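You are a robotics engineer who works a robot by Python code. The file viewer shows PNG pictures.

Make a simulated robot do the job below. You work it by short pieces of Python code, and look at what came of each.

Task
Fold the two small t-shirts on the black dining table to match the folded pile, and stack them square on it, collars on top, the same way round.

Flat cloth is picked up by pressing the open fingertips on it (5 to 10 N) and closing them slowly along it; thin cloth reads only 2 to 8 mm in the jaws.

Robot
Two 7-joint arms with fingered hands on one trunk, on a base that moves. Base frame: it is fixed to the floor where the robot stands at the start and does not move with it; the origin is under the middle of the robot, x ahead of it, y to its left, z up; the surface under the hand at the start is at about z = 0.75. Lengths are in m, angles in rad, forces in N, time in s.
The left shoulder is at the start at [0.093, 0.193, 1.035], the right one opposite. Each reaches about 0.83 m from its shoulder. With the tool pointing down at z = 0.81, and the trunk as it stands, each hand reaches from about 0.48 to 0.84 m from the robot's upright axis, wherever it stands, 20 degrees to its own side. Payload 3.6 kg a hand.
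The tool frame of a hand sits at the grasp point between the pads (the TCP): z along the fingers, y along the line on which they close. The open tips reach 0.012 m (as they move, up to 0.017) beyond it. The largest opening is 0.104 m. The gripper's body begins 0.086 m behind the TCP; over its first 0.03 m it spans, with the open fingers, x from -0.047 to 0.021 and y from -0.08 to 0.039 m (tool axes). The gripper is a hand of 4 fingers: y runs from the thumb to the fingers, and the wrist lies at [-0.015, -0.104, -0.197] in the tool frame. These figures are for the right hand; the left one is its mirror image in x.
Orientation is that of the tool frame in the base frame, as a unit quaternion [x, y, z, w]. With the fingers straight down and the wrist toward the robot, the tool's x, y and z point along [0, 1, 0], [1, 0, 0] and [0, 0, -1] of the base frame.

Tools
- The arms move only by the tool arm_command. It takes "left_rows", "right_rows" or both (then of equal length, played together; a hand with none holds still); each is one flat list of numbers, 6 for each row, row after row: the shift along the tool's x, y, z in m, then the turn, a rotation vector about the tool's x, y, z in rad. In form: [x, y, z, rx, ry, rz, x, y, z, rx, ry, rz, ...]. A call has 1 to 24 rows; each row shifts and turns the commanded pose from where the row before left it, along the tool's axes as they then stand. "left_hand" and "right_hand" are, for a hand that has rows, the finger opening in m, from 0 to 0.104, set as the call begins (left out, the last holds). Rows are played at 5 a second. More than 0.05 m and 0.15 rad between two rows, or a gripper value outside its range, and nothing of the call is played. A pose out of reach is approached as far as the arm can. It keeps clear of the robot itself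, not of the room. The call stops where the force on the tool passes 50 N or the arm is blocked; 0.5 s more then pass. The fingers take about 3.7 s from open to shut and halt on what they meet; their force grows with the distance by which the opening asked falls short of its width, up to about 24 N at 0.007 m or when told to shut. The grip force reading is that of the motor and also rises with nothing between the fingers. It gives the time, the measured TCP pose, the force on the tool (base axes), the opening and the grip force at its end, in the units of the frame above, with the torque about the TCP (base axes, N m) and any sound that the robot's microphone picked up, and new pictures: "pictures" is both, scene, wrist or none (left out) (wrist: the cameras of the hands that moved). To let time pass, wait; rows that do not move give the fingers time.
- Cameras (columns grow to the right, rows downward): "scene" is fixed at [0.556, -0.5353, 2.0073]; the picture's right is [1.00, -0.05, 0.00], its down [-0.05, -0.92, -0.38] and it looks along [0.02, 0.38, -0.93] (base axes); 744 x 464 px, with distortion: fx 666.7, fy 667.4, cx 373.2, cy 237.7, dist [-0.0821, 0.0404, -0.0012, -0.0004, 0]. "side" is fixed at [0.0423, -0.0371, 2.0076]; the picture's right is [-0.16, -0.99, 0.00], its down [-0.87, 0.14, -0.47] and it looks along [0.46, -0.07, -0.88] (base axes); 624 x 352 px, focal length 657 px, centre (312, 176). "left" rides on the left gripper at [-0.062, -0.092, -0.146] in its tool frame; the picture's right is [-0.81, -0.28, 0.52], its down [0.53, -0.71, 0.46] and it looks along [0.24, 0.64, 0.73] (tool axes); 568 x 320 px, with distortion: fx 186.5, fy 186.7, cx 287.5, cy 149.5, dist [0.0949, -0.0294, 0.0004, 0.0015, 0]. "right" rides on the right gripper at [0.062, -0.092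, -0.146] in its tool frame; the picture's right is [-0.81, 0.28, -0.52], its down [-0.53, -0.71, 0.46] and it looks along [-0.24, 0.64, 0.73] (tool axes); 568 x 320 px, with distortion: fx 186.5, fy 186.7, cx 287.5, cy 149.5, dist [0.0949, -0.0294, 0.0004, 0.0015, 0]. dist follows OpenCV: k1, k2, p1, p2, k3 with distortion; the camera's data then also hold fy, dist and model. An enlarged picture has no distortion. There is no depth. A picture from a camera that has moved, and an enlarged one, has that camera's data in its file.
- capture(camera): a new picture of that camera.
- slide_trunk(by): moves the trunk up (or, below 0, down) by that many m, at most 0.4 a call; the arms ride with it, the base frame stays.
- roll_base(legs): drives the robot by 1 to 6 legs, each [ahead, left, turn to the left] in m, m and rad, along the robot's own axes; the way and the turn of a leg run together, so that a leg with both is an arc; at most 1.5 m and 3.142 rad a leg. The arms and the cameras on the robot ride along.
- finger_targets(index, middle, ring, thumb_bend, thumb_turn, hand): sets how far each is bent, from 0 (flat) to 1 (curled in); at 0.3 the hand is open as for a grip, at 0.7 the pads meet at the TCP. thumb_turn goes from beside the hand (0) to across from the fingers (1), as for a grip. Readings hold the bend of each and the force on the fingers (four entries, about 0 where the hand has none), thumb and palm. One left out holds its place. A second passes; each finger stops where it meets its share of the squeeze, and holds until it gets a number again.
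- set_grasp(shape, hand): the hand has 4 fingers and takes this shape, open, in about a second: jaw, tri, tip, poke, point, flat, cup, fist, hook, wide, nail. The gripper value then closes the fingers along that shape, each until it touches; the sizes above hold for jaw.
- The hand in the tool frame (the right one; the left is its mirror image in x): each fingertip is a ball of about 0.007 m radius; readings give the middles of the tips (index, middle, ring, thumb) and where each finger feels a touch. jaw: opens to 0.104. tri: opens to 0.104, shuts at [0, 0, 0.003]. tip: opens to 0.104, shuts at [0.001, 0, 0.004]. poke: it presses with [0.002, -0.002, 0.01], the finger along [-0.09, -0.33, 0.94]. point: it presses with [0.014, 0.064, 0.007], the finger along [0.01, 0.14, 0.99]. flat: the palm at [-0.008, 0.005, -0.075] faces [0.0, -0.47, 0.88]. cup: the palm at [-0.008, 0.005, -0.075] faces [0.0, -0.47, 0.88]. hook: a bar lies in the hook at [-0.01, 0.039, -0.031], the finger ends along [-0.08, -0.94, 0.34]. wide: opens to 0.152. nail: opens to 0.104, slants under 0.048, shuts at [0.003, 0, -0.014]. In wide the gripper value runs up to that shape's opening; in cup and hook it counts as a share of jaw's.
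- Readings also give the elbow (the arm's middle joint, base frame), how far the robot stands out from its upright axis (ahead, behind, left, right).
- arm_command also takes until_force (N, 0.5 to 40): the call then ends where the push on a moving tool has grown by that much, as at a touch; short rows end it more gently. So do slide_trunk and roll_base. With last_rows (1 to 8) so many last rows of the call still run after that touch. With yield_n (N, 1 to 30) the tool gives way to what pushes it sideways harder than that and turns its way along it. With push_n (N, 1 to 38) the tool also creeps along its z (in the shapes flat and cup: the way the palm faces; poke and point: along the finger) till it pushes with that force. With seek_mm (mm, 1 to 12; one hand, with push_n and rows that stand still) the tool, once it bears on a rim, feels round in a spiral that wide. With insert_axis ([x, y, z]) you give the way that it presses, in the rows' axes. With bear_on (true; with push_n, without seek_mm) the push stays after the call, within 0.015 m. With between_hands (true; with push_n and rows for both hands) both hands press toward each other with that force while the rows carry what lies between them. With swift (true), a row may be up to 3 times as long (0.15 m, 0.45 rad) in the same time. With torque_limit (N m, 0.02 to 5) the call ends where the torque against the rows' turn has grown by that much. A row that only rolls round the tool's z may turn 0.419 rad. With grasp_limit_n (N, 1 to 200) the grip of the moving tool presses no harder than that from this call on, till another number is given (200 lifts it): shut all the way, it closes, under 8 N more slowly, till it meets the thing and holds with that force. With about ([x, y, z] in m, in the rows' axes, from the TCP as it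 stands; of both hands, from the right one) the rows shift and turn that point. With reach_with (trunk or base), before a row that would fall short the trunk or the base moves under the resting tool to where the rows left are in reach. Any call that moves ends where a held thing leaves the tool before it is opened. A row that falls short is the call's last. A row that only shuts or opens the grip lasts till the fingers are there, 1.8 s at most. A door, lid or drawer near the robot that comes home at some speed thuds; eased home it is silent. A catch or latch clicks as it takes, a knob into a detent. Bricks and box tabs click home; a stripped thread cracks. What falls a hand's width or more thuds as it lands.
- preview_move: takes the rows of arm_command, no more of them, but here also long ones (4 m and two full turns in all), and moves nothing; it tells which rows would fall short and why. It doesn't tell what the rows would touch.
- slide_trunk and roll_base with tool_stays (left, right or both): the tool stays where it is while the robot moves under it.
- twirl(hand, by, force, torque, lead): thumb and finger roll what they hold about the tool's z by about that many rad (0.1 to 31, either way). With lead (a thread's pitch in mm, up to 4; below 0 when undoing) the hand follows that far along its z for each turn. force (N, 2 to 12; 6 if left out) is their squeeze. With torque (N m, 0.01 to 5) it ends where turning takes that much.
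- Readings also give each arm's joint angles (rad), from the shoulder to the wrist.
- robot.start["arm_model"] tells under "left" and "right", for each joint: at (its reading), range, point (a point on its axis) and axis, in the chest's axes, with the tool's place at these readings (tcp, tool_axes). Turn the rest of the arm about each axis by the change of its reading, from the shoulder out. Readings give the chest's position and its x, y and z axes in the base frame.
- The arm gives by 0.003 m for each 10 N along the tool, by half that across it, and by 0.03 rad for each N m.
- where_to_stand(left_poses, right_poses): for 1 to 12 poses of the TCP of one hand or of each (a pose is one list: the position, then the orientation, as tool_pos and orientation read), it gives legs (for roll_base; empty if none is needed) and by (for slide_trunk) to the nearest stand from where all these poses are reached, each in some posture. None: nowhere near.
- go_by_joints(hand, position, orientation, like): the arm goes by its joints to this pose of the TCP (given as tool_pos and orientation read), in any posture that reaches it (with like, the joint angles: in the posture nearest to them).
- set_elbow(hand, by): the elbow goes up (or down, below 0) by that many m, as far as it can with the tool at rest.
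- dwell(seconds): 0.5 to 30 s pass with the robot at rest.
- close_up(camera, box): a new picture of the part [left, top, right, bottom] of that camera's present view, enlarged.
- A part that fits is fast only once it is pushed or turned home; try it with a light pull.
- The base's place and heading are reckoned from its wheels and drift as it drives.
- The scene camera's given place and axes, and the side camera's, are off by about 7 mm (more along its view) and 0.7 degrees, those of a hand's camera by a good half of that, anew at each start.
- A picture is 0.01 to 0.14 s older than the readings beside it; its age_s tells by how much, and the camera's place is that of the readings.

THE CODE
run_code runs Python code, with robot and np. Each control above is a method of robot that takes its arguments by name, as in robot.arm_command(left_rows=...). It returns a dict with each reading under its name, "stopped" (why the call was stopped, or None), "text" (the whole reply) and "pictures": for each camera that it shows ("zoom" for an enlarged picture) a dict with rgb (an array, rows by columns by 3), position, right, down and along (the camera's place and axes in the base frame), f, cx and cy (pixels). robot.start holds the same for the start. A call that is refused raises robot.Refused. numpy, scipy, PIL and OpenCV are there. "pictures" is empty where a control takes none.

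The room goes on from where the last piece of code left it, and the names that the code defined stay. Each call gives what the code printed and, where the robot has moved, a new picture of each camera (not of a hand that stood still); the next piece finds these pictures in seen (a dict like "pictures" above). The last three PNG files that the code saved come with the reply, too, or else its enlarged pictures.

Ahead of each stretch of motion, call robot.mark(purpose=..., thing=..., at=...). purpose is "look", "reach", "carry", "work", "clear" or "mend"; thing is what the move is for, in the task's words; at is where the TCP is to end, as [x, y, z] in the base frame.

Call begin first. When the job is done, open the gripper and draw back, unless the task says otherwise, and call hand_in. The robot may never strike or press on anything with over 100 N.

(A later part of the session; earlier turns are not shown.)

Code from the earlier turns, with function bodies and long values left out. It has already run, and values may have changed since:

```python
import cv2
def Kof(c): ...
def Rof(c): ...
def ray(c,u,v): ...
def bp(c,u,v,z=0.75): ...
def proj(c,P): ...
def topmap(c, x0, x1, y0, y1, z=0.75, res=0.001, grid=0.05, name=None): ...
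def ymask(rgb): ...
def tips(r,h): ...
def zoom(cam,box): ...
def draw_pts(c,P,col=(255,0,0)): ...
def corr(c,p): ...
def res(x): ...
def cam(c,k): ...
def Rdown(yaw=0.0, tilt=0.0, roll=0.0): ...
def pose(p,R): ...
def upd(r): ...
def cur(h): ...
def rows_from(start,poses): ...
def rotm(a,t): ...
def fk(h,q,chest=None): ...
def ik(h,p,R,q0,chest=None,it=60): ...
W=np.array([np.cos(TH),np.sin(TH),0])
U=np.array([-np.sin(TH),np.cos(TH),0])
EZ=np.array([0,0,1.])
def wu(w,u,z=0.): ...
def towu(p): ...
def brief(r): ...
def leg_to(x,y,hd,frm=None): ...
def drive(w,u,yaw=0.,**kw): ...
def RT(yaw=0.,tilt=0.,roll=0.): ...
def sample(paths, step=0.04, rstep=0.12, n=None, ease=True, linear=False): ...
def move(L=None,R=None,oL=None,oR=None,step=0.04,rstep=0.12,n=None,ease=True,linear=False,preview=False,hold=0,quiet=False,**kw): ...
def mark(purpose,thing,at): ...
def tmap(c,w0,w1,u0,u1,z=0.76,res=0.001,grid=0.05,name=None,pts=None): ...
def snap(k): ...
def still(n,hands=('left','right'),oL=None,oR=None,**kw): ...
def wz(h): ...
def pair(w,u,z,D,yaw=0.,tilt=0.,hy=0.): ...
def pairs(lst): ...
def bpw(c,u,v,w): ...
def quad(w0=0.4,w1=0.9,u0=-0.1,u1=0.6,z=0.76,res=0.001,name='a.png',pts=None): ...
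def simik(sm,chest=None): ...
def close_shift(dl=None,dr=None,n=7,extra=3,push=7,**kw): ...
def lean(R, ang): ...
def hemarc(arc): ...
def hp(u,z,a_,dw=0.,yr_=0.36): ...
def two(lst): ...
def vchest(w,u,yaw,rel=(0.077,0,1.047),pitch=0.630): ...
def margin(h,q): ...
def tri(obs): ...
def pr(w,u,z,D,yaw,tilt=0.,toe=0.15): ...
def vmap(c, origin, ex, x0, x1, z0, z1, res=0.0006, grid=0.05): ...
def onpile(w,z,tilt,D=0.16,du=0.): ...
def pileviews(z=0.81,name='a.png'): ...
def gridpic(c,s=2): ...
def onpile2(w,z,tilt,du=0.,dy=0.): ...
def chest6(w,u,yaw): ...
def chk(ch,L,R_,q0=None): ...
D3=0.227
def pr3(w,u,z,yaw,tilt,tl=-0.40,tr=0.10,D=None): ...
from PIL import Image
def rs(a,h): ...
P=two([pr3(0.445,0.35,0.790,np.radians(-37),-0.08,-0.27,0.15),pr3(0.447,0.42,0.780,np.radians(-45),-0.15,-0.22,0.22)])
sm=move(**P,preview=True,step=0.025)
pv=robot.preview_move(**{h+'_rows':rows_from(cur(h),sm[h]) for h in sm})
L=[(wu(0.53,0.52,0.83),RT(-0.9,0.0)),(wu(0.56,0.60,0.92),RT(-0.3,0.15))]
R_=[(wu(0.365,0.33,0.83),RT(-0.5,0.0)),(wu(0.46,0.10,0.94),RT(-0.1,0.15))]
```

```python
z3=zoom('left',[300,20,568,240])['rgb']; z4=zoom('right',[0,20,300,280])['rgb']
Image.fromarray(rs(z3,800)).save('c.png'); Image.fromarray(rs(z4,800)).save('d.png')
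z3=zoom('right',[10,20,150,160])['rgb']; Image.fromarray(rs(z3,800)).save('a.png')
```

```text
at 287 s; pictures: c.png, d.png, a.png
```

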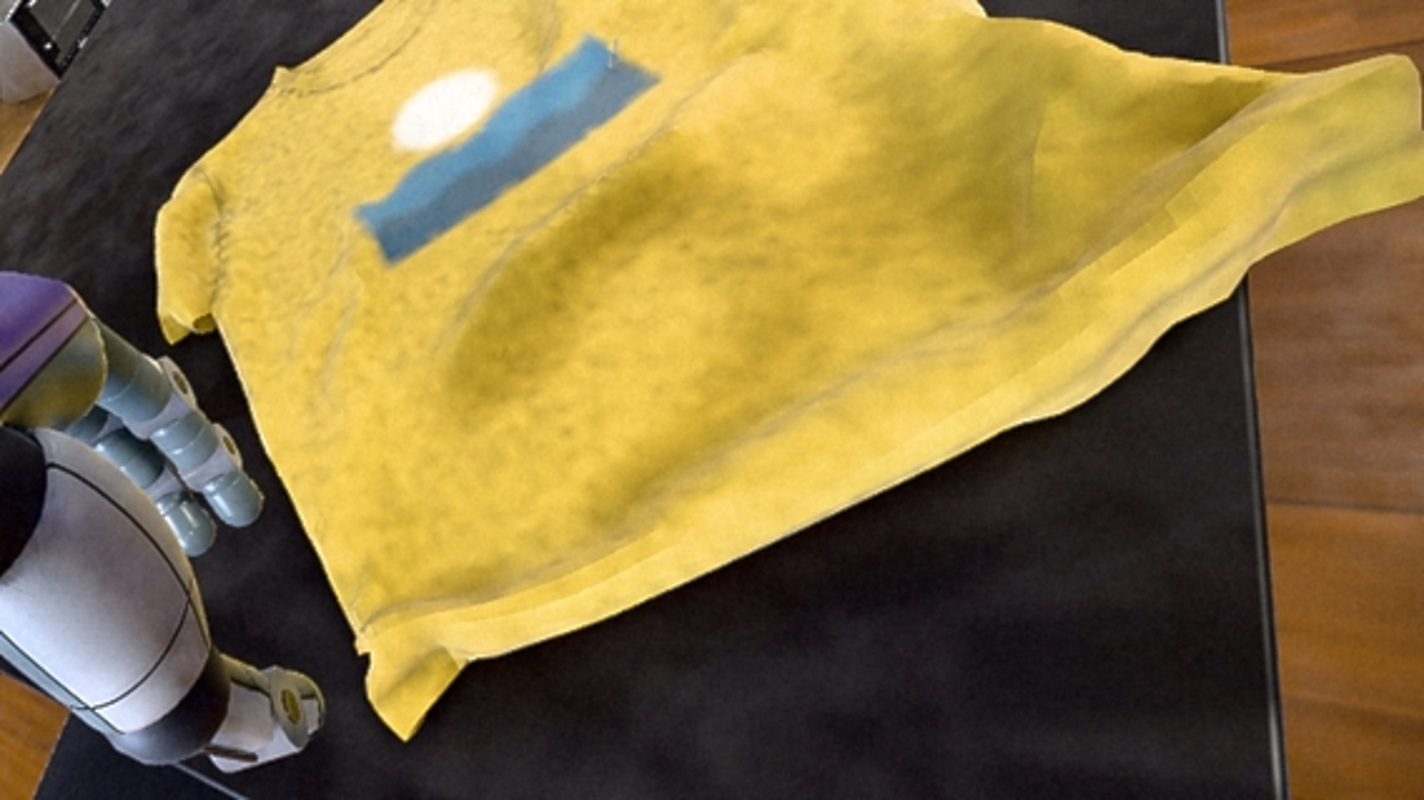

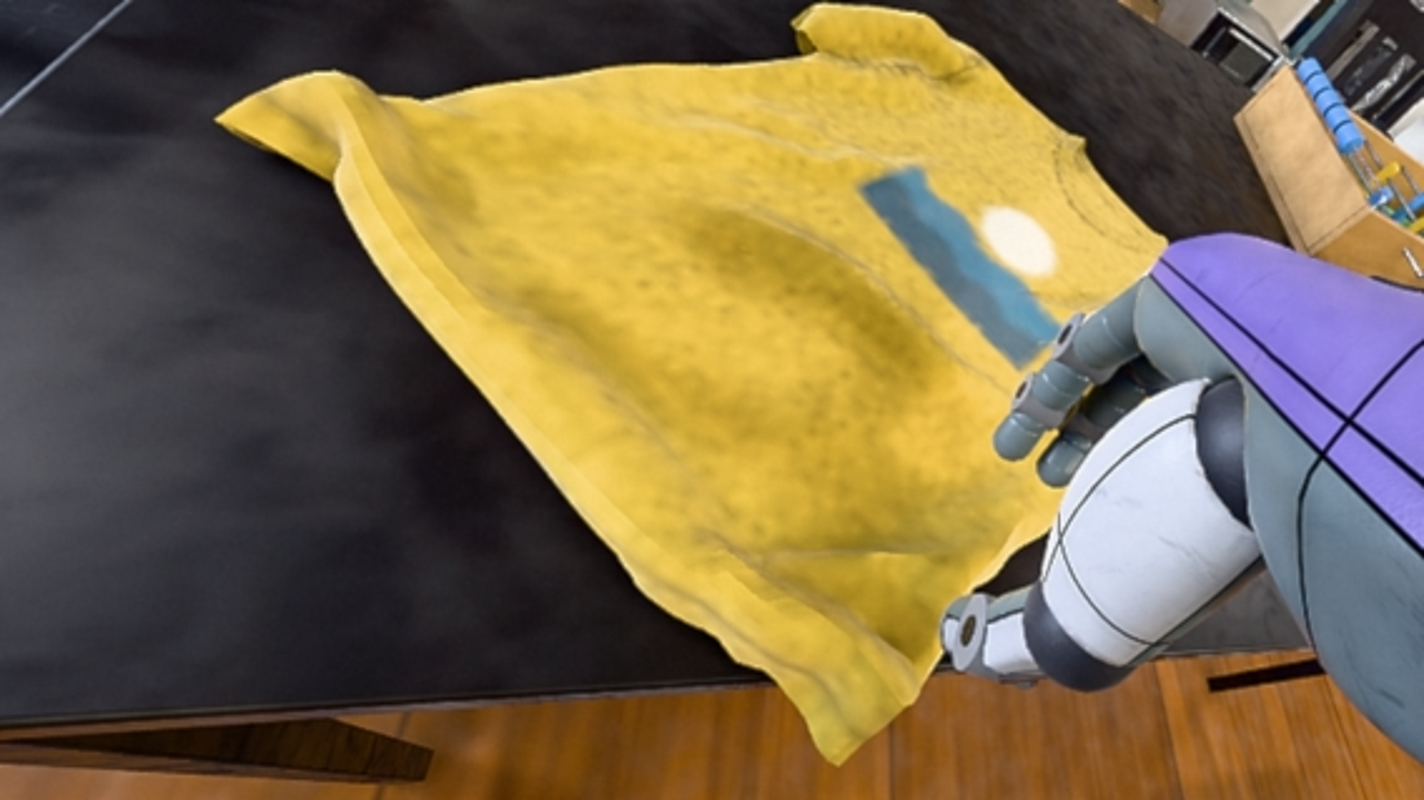

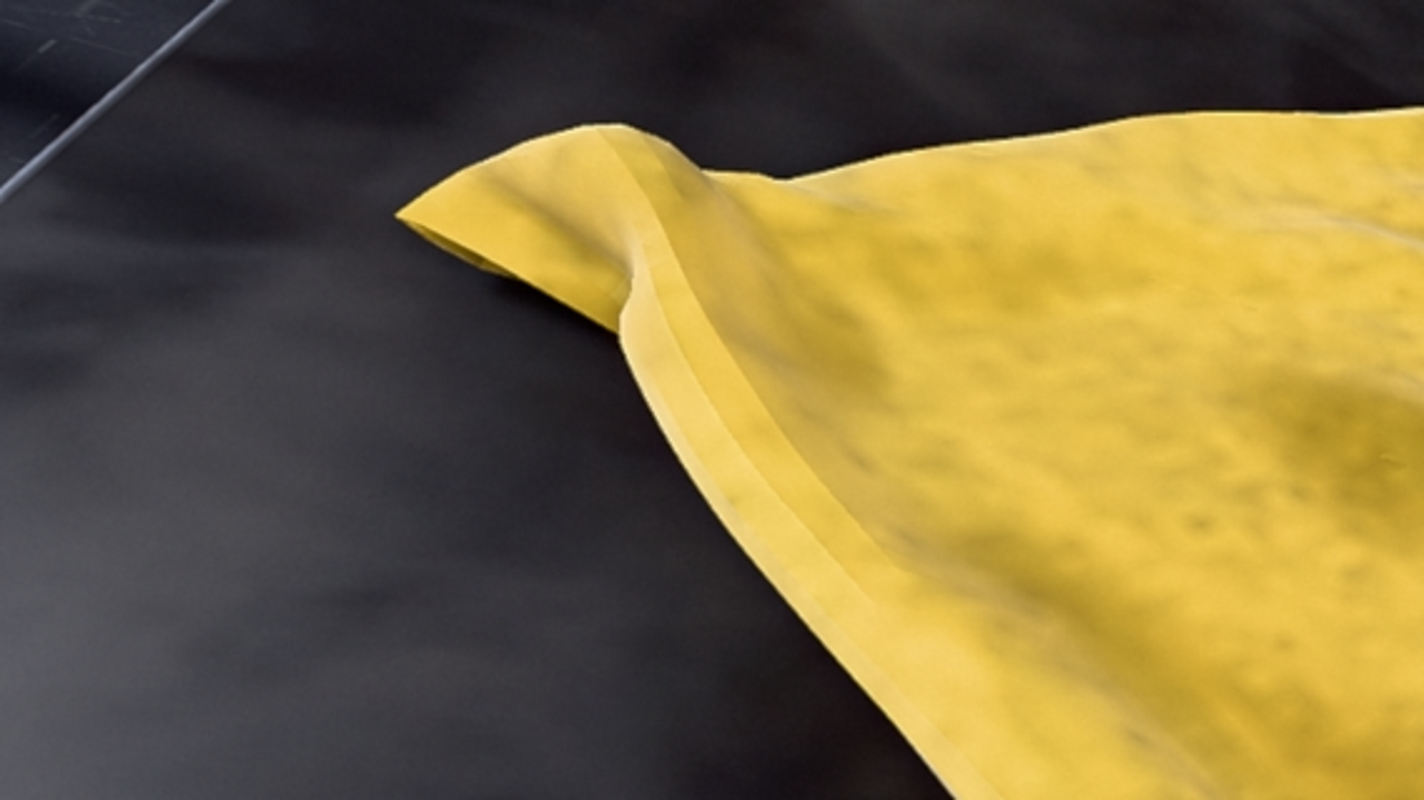

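```python
c0=np.array([0.714,0.0935]); ax=np.array([np.cos(np.radians(-48)),np.sin(np.radians(-48))]); nl=np.array([-ax[1],ax[0]])
def ab(a,b): return c0-a*ax+b*nl
ps=ab(0.052,0.097); ph=ab(0.418,0.097); print(ps,ph)
for st in ((0.10,0.12,25),(0.08,0.16,20),(0.07,0.2,15),(0.07,0.2,20),(0.07,0.245,10),(0.05,0.2,25)):
    for nm,cf in(('0',vchest),('+6',chest6)):
        ch=cf(st[0],st[1],np.radians(st[2]))
        L=[(wu(*ph,z_),RT(y_)) for z_,y_ in((0.765,0.73),(0.765,0.5),(0.9,0.5))]
        R_=[(wu(*ps,z_),RT(0.73)) for z_ in(0.765,0.9)]
        print(st,nm,chk(ch,L,R_))
for nm,cf in(('0',vchest),('+6',chest6)):
    P=pairs([(0.90,.245,1.155,0.37,0,.7),(0.70,.245,.95,0.37,0,.38),(0.512,.245,.773,0.37,0,.03)])
    print(nm,chk(cf(0.07,0.245,0),P['L'],P['R']))
```

```text
[0.75129026 0.1970492 ] [0.50638845 0.46904021]
(0.1, 0.12, 25) 0 ['left 0.34 0.33 0.32', 'right 0.83 0.74']
(0.1, 0.12, 25) +6 ['left 0.45 0.43 0.34', 'right 0.95 0.85']
(0.08, 0.16, 20) 0 ['left 0.32 0.29 0.29', 'right 0.95 0.77']
(0.08, 0.16, 20) +6 ['left 0.43 0.40 0.30', 'right 1.07 0.89']
(0.07, 0.2, 15) 0 ['left 0.28 0.24 0.23', 'right 1.05 0.78']
(0.07, 0.2, 15) +6 ['left 0.38 0.35 0.25', 'right 1.12 0.90']
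(0.07, 0.2, 20) 0 ['left 0.35 0.31 0.30', 'right 0.97 0.78']
(0.07, 0.2, 20) +6 ['left 0.40 0.42 0.32', 'right 1.09 0.91']
(0.07, 0.245, 10) 0 ['left 0.22 0.18 0.17', 'right 1.07 0.79']
(0.07, 0.245, 10) +6 ['left 0.31 0.29 0.18', 'right 1.08 0.91']
(0.05, 0.2, 25) 0 ['left 0.41 0.47 0.44', 'right 1.00 0.79']
(0.05, 0.2, 25) +6 ['left 0.44 0.57 0.47', 'right 1.12 0.93']
0 ['left 0.63 0.50 0.02', 'right 0.63 0.50 0.02']
+6 ['left 0.76 0.53 0.14', 'right 0.76 0.53 0.14']
at 287 s; pictures: none, as the robot has not moved
```

```python
mark('reach','yellow t-shirt',wu(*ps,0.765))
drive(0.07,0.225,np.radians(12))
r=move(L=[(wu(ph[0]-0.03,ph[1]+0.04,0.85),RT(0.35)),(wu(*ph,0.805),RT(0.62))],R=[(wu(0.58,0.22,0.86),RT(0.45)),(wu(*ps,0.805),RT(0.73))],oL=0.046,oR=0.046)
quad(0.3,0.9,-0.1,0.6,res=0.001,pts=[ps,ph])
```

```text
stopped: None | t 289.6 | base [0.1229, 0.202, -0.065] | chest [0.189, 0.1984, 1.1043]
  left wu [0.4373 0.5516] z 0.8531 yawT -0.21 F [-0.2, -0.1, 0.5] open 0.0455 grip 0.0 ff [0.0, 0.0, 0.1, 0.0, 0.0, 0.0] q [1.99, 1.57, -1.61, 2.41, 1.04, -0.86, 0.62]
  right wu [0.4231 0.2804] z 0.8492 yawT 0.14 F [0.1, 0.2, 0.4] open 0.0451 grip 0.1 ff [0.0, 0.1, 0.1, 0.0, 0.0, 0.1] q [2.22, 0.33, -1.84, 2.51, 0.88, -1.78, 2.23]
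stopped: None | t 292.3 | base [0.1229, 0.2017, -0.065] | chest [0.1889, 0.1978, 1.1059]
  left wu [0.5066 0.4683] z 0.8045 yawT 0.62 F [-0.3, -0.7, 0.4] open 0.0455 grip 0.1 ff [0.1, 0.1, 0.0, 0.1, 0.0, 0.0] q [1.88, 0.86, -1.63, 2.26, 0.65, -1.68, 1.86]
  right wu [0.7514 0.1963] z 0.8051 yawT 0.73 F [-0.1, 0.1, 0.1] open 0.0451 grip 0.0 ff [0.1, 0.0, 0.0, 0.0, 0.0, 0.0] q [2.16, 0.65, -1.92, 1.32, 1.58, -0.61, 0.15]
at 292 s; pictures: scene, right, left, side, a.png
```

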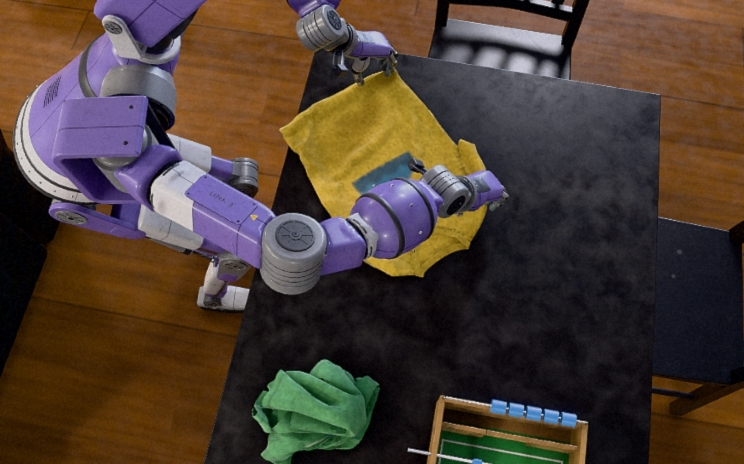

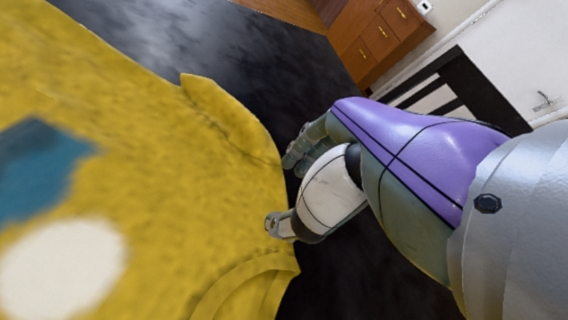

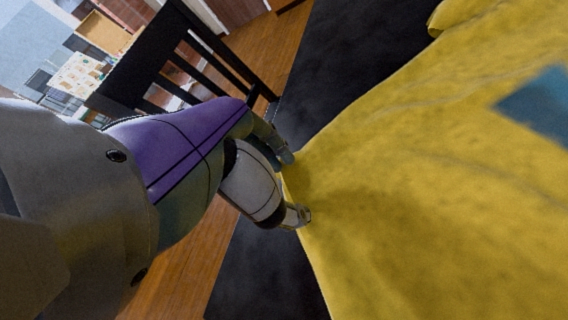

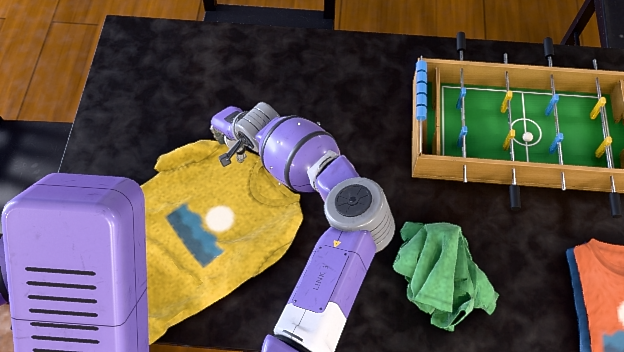

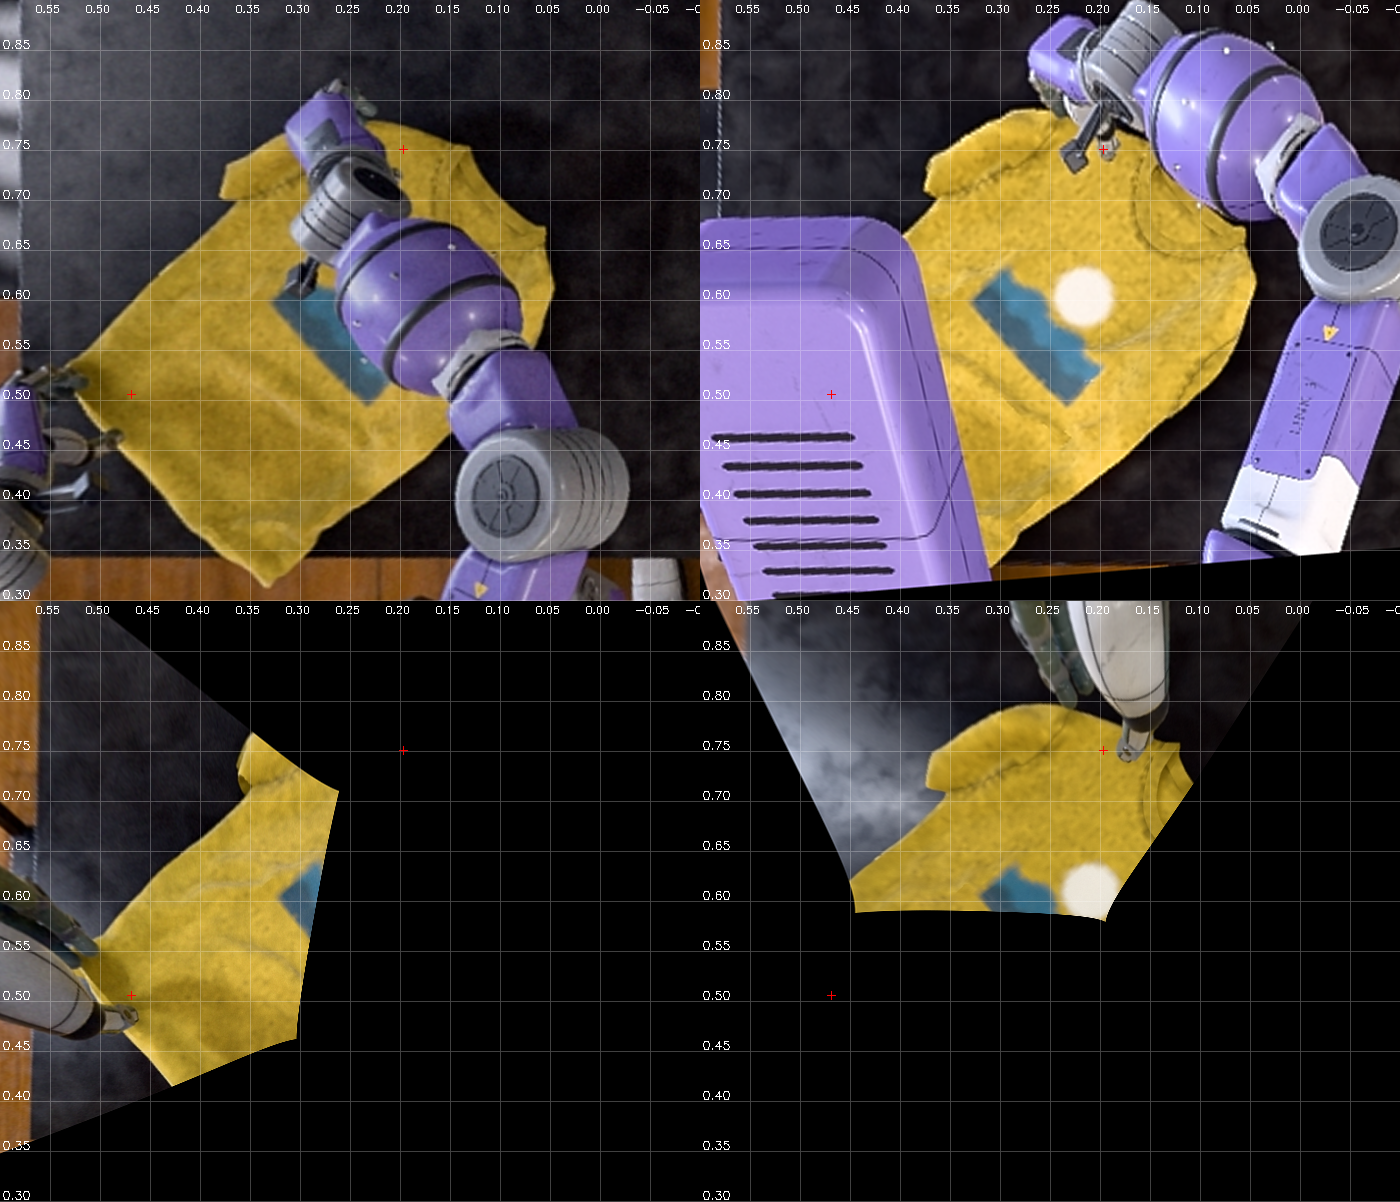

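```python
DR=np.array([0.001,-0.010])
ps=ab(0.052,0.097)+DR; ph=ab(0.424,0.097)+DR
r=move(L=[(wu(*ph,0.777),RT(0.66))],R=[(wu(*ps,0.775),RT(0.73))],step=0.015,quiet=True)
still(6,push_n=7)
still(3,oL=0,oR=0,push_n=7)
Image.fromarray(np.hstack([rs(wz('left'),500),rs(wz('right'),500)])).save('a.png')
```

```text
stopped: None | t 294.9 | base [0.1229, 0.2017, -0.065] | chest [0.1879, 0.1979, 1.1061]
  left wu [0.5034 0.464 ] z 0.7644 yawT 0.66 F [-0.2, -0.7, 6.5] open 0.0458 grip 0.2 ff [0.0, 0.1, 0.0, 0.0, 0.0, 0.0] q [1.79, 0.82, -1.66, 2.21, 0.55, -1.66, 1.92]
  right wu [0.7526 0.1876] z 0.7636 yawT 0.73 F [-1.0, 0.5, 8.6] open 0.0458 grip 0.0 ff [0.0, 0.0, 0.0, 0.1, 0.0, 0.0] q [2.07, 0.64, -1.91, 1.26, 1.55, -0.55, 0.12]
stopped: None | t 298.4 | base [0.1229, 0.2017, -0.065] | chest [0.1878, 0.1978, 1.106]
  left wu [0.5029 0.4634] z 0.7643 yawT 0.66 F [-1.7, -1.4, 8.6] open 0.0 grip 23.5 ff [0.0, 0.2, 0.0, 0.0, 0.1, 0.0] q [1.79, 0.82, -1.66, 2.21, 0.55, -1.66, 1.92]
  right wu [0.7528 0.1882] z 0.7646 yawT 0.73 F [-0.7, 0.5, 7.2] open 0.0 grip 23.9 ff [0.1, 0.0, 0.0, 0.1, 0.1, 0.0] q [2.07, 0.64, -1.91, 1.26, 1.54, -0.54, 0.13]
at 298 s; pictures: scene, right, left, side, a.png
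```

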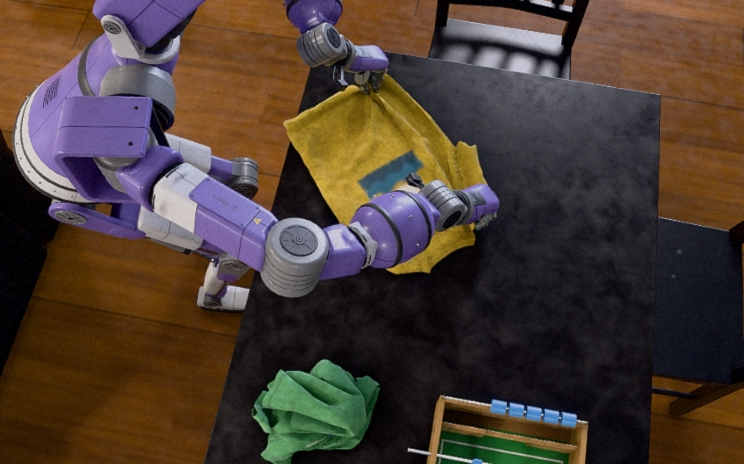

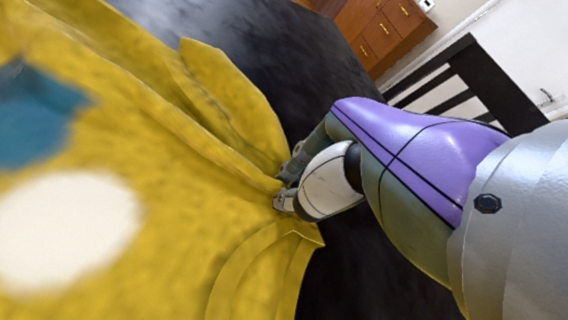

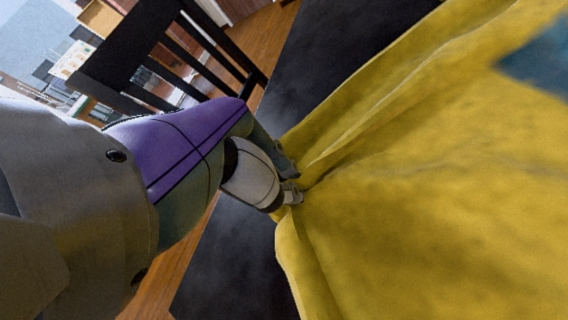

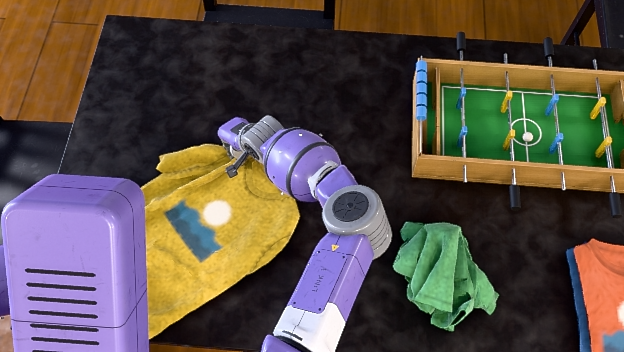

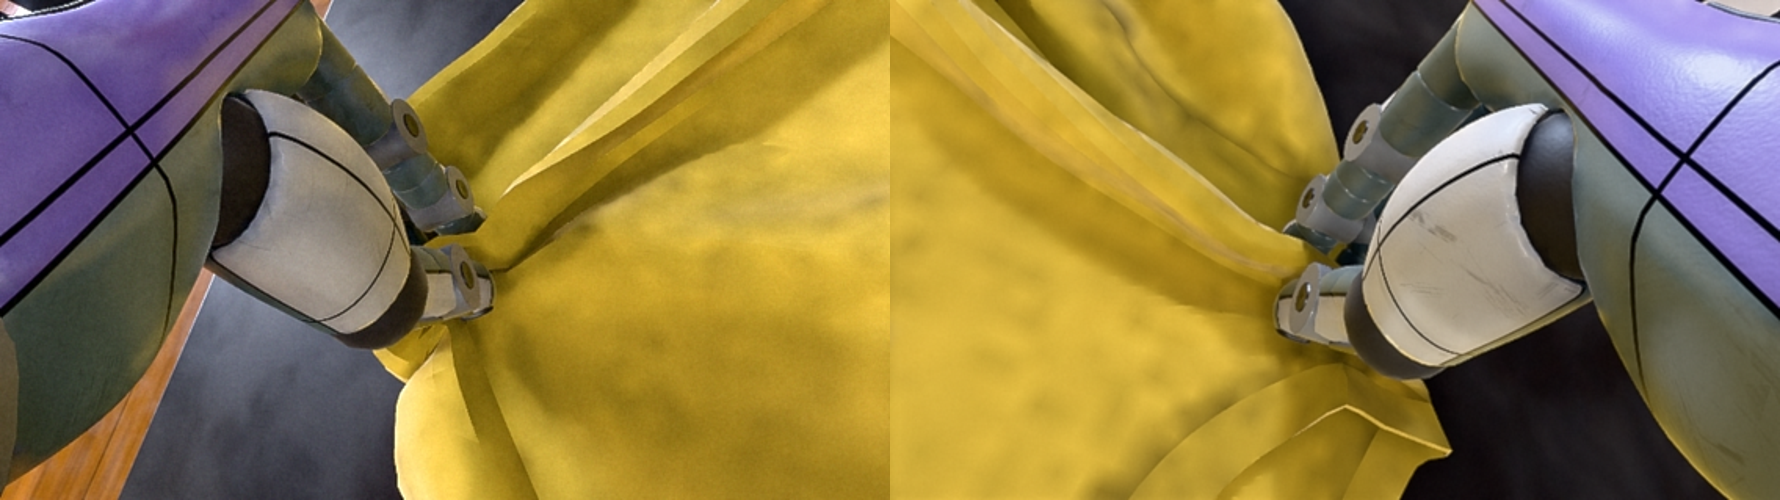

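```python
pl=towu(cur('left')[0]); pr_=towu(cur('right')[0]); mid=(pl+pr_)/2; Dk=np.linalg.norm(pl-pr_); y0=np.arctan2(-(pl-pr_)[0],(pl-pr_)[1]); print(mid,Dk,y0)
def pairL(w,u,z,D,yaw,tilt,dl=-0.07):
    a,b=pair(w,u,z,D,yaw,tilt); return (a[0],RT(yaw+dl,tilt)),b
P=two([pairL(mid[0],mid[1],0.80,Dk,y0,0.0),pairL(mid[0]+0.01,mid[1]+0.01,0.92,Dk,y0-0.05,0.12),pairL(0.70,0.35,1.08,Dk+0.002,0.45,0.35),pairL(0.76,0.37,1.185,Dk+0.004,0.21,0.55)])
move(**P,preview=True)
mark('work','yellow t-shirt',wu(0.76,0.37,1.185))
r=move(**P,step=0.035)
```

```text
[0.62785466 0.32581935] 0.3717902903519672 0.737347169968912
N 15 ['every row is in reach']
stopped: None | t 302.3 | base [0.1229, 0.2017, -0.065] | chest [0.1893, 0.1976, 1.1044]
  left wu [0.7241 0.5549] z 1.1806 yawT 0.14 F [-0.6, -1.1, -0.6] open 0.0 grip 24.2 ff [0.0, 0.1, 0.1, 0.0, 0.0, 0.1] q [2.38, 0.78, -1.25, 1.52, 0.94, -1.14, 0.74]
  right wu [0.8011 0.1849] z 1.1806 yawT 0.21 F [0.1, 0.4, -0.4] open 0.0 grip 24.4 ff [0.0, 0.0, 0.0, 0.0, 0.1, 0.1] q [2.66, 0.7, -1.7, 1.49, 1.05, -0.98, 0.96]
at 303 s; pictures: scene, right, left, side
```

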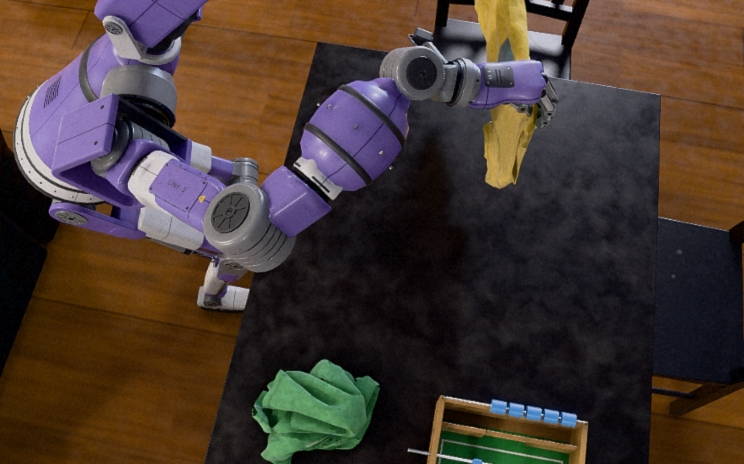

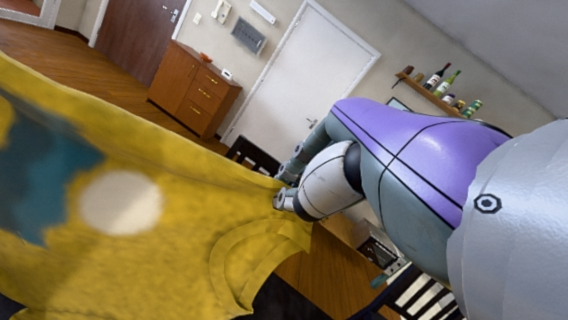

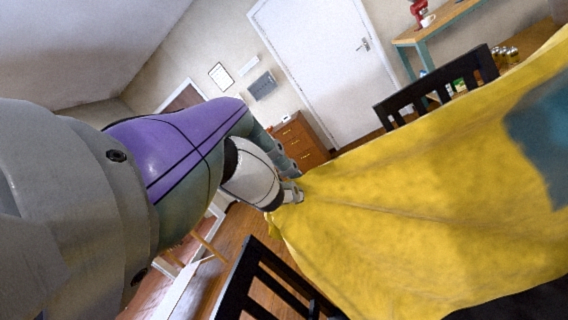

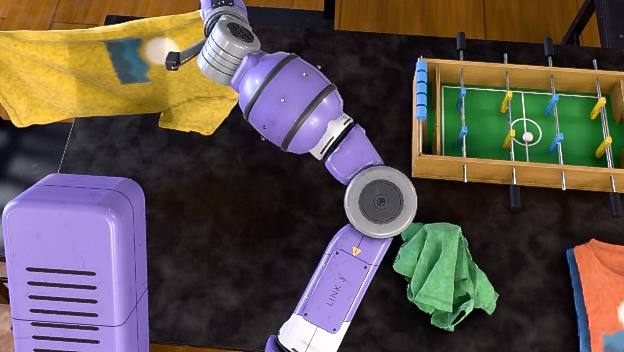

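```python
mark('work','yellow t-shirt',wu(0.78,0.25,1.18))
drive(0.07,0.235,0.0)
z1=zoom('side',[0,0,330,186])['rgb']; z2=zoom('scene',[400,0,680,300])['rgb']; z3=zoom('left',[230,130,568,320])['rgb']
Image.fromarray(rs(z1,700)).save('a.png'); Image.fromarray(rs(z2,700)).save('b.png'); Image.fromarray(rs(z3,600)).save('c.png')
```

```text
stopped: None | t 305.0 | base [0.1271, 0.2113, -0.231] | chest [0.1887, 0.1969, 1.1045]
  left wu [0.7688 0.4502] z 1.1799 yawT -0.03 F [-0.5, -0.8, -0.4] open 0.0 grip 24.0 ff [0.0, 0.0, 0.0, 0.0, 0.0, 0.0] q [2.38, 0.79, -1.25, 1.53, 0.94, -1.14, 0.75]
  right wu [0.7821 0.0736] z 1.1803 yawT 0.04 F [0.2, 0.5, -0.2] open 0.0 grip 24.3 ff [0.1, 0.0, 0.0, 0.1, 0.0, 0.1] q [2.66, 0.7, -1.7, 1.49, 1.05, -0.98, 0.96]
at 307 s; pictures: scene, right, left, side, a.png, b.png, c.png
```

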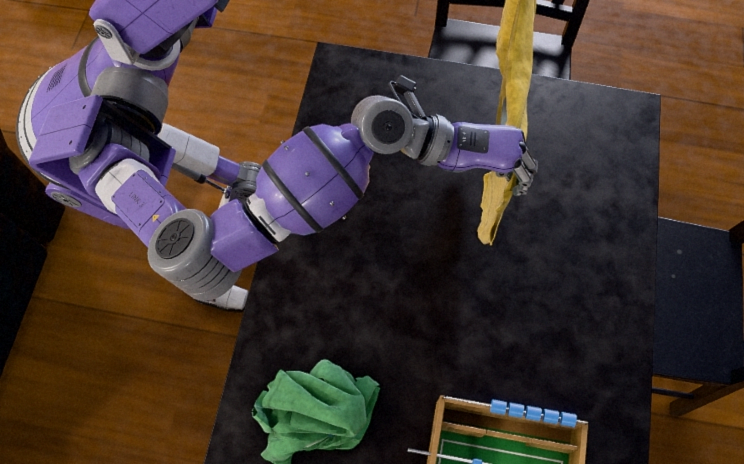

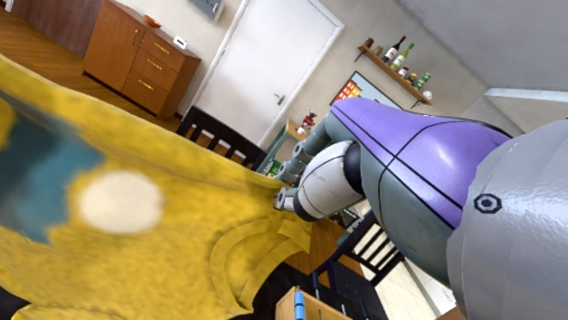

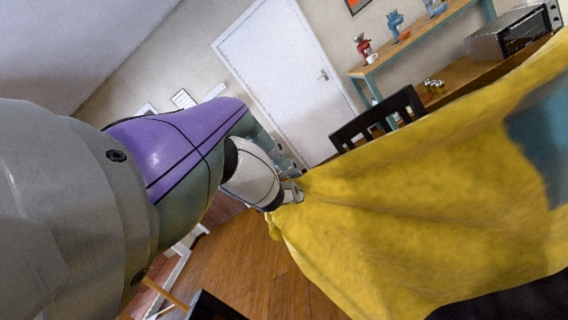

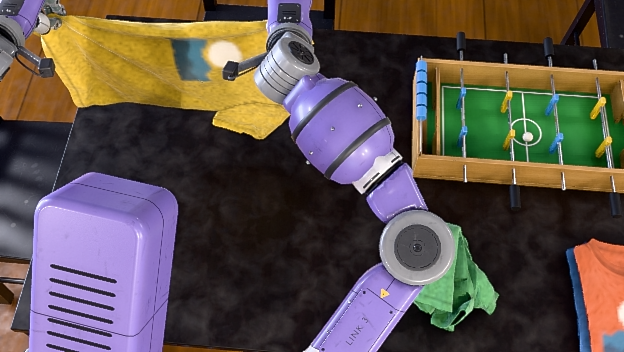

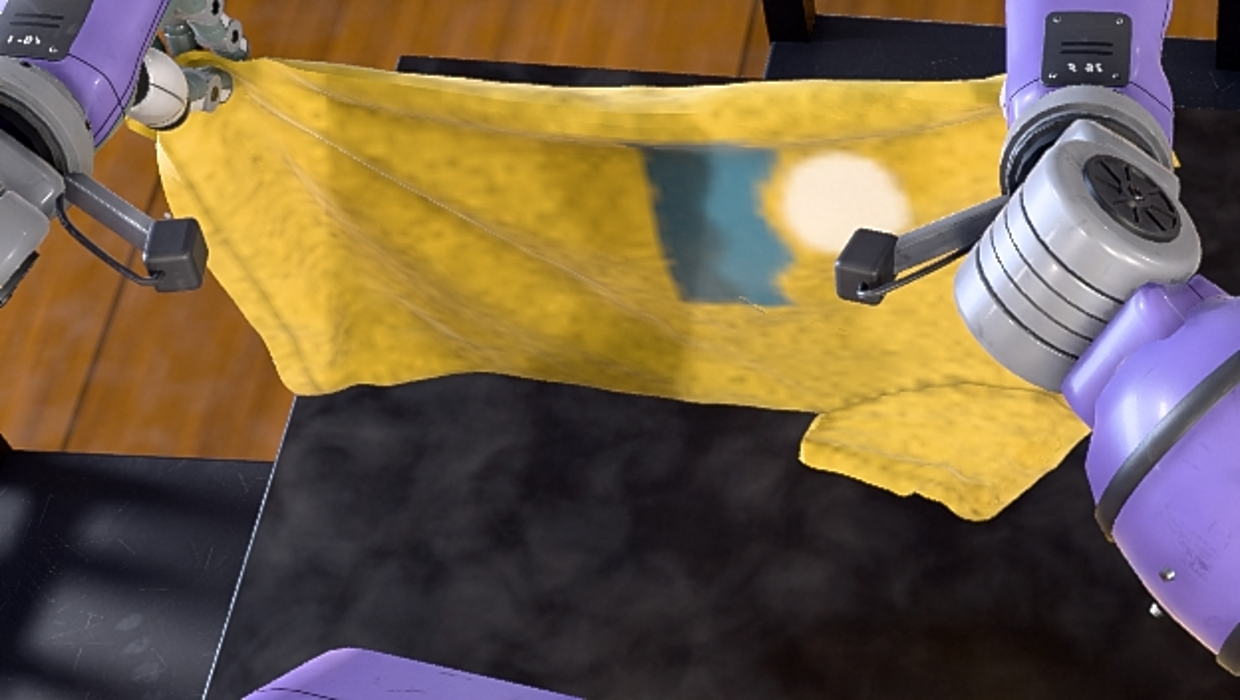

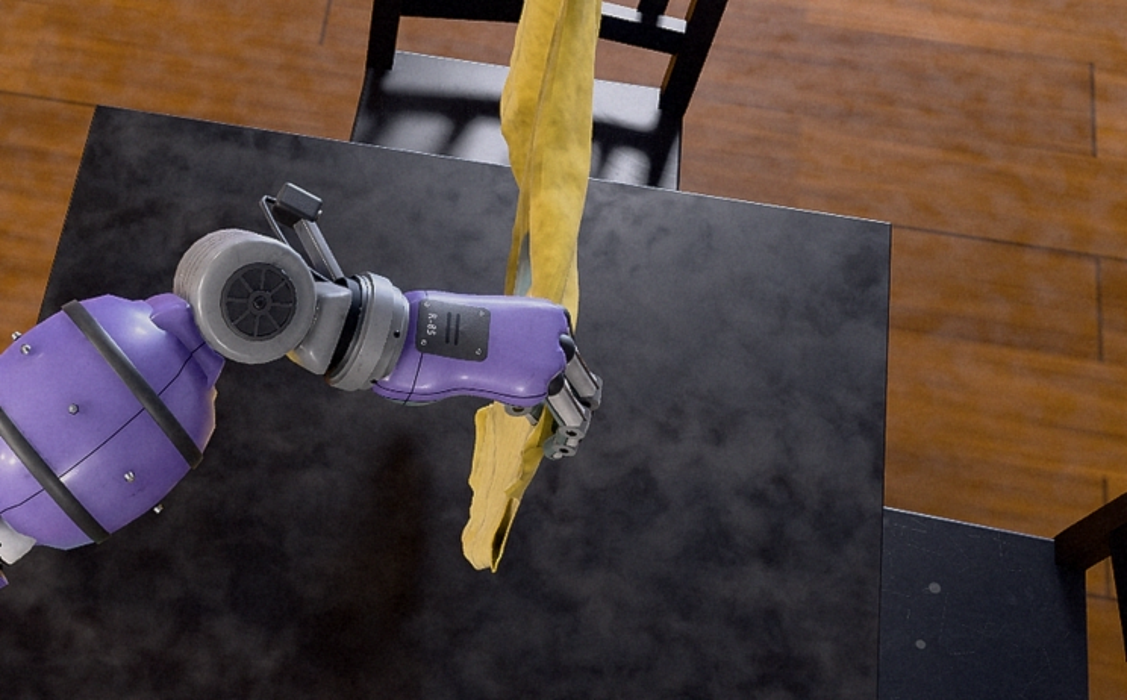

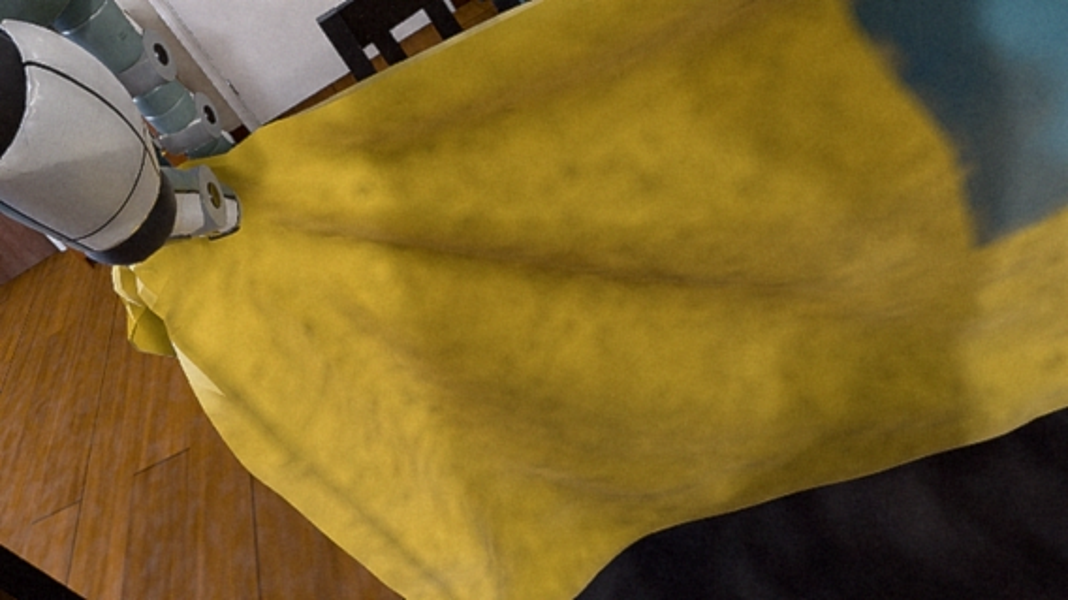

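```python
def wplane(c,w0,u0,u1,z0,z1,res=0.001,yaw=0.,uc=0.):
    # picture resampled on the vertical plane through (w0,uc), as seen from the robot's side
    us=np.arange(u1,u0,-res); zs=np.arange(z1,z0,-res)
    UU,ZZ=np.meshgrid(us,zs); WW=w0-np.tan(yaw)*(UU-uc)
    P=WW[...,None]*W+UU[...,None]*U+ZZ[...,None]*EZ
    uv=proj(c,P.reshape(-1,3)).reshape(len(zs),len(us),2).astype(np.float32)
    im=cv2.remap(c['rgb'],uv[...,0],uv[...,1],cv2.INTER_CUBIC)
    im=np.ascontiguousarray(im)
    for u in np.arange(np.ceil(u0/0.05)*0.05,u1,0.05):
        x=int(round((u1-u)/res)); im[:,max(0,min(x,im.shape[1]-1))]=im[:,max(0,min(x,im.shape[1]-1))]//2+100; cv2.putText(im,'%.2f'%u,(x-12,10),0,0.35,(255,255,255))
    for z in np.arange(np.ceil(z0/0.05)*0.05,z1,0.05):
        y=int(round((z1-z)/res)); y=max(0,min(y,im.shape[0]-1)); im[y]=im[y]//2+100; cv2.putText(im,'%.2f'%z,(0,y-2),0,0.35,(255,255,255))
    return im
ims=[wplane(snap(k),0.775,-0.05,0.6,0.74,1.25,yaw=0.035,uc=0.26) for k in('side','left','right')]
Image.fromarray(np.hstack(ims)).save('a.png')
```

```text
at 307 s; pictures: a.png
```

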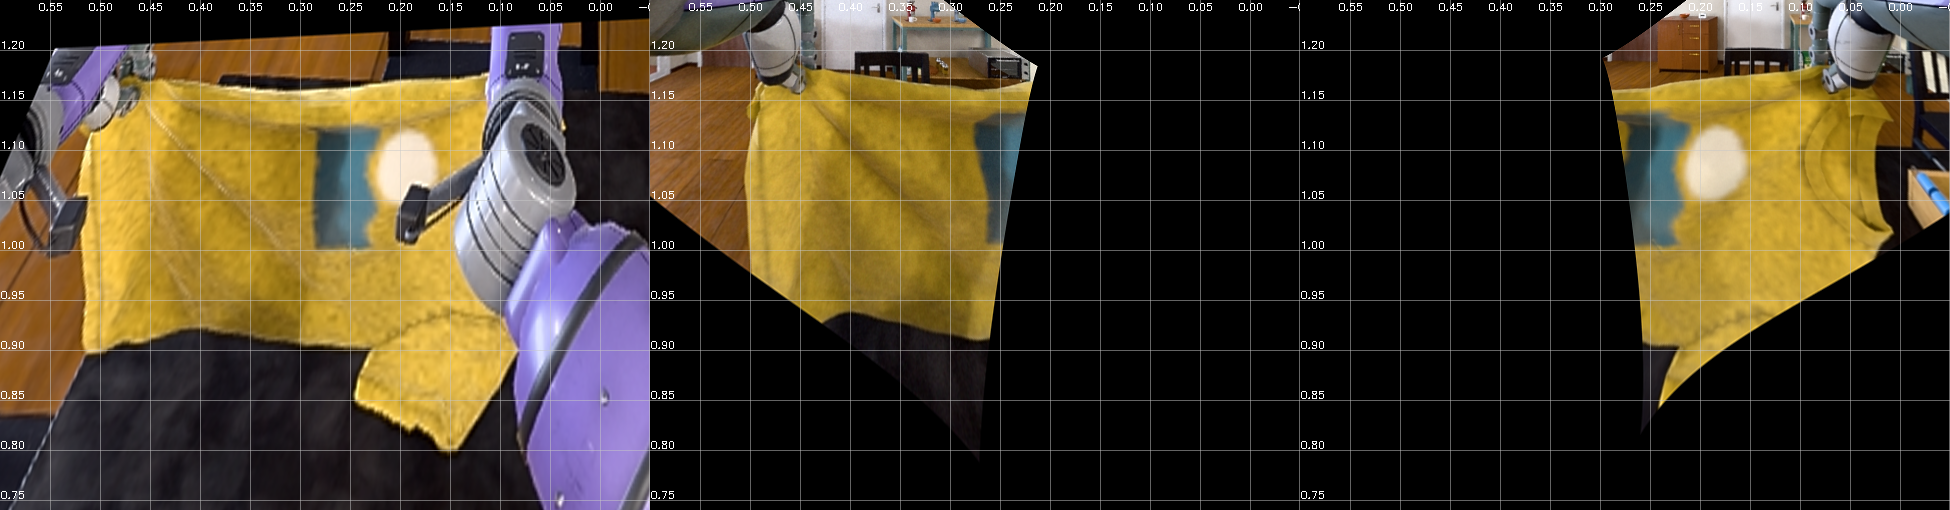

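```python
D=0.380; uc=0.235
P=two([pairL(*x) for x in[(0.86,0.245,1.17,D,0.01,.65),(0.895,uc,1.145,D,0,.7),(0.888,uc,1.117,D,0,.68),(0.70,uc,.95,D,0,.38),(0.55,uc,.803,D,0,.12),(0.512,uc,.773,D,0,.03)]])
sm=move(**P,preview=True,step=0.035)
mark('work','yellow t-shirt',wu(0.512,uc,0.773))
r=move(**P,step=0.035)
quad(0.4,0.95,-0.1,0.6,res=0.001)
```

```text
N 23 ['every row is in reach']
stopped: None | t 312.5 | base [0.1271, 0.2113, -0.233] | chest [0.1886, 0.1966, 1.1045]
  left wu [0.5126 0.4246] z 0.7727 yawT -0.07 F [0.2, -0.9, 1.4] open 0.0 grip 24.4 ff [0.0, 0.0, 0.0, 0.0, 0.1, 0.0] q [1.65, 1.16, -1.54, 2.36, 0.46, -1.2, 1.34]
  right wu [0.5118 0.0454] z 0.772 yawT -0.00 F [0.4, 0.3, 0.3] open 0.0 grip 24.2 ff [0.0, 0.1, 0.1, 0.0, 0.1, 0.0] q [2.06, 1.13, -2.0, 2.38, 0.45, -1.18, 1.59]
at 313 s; pictures: scene, right, left, side, a.png
```

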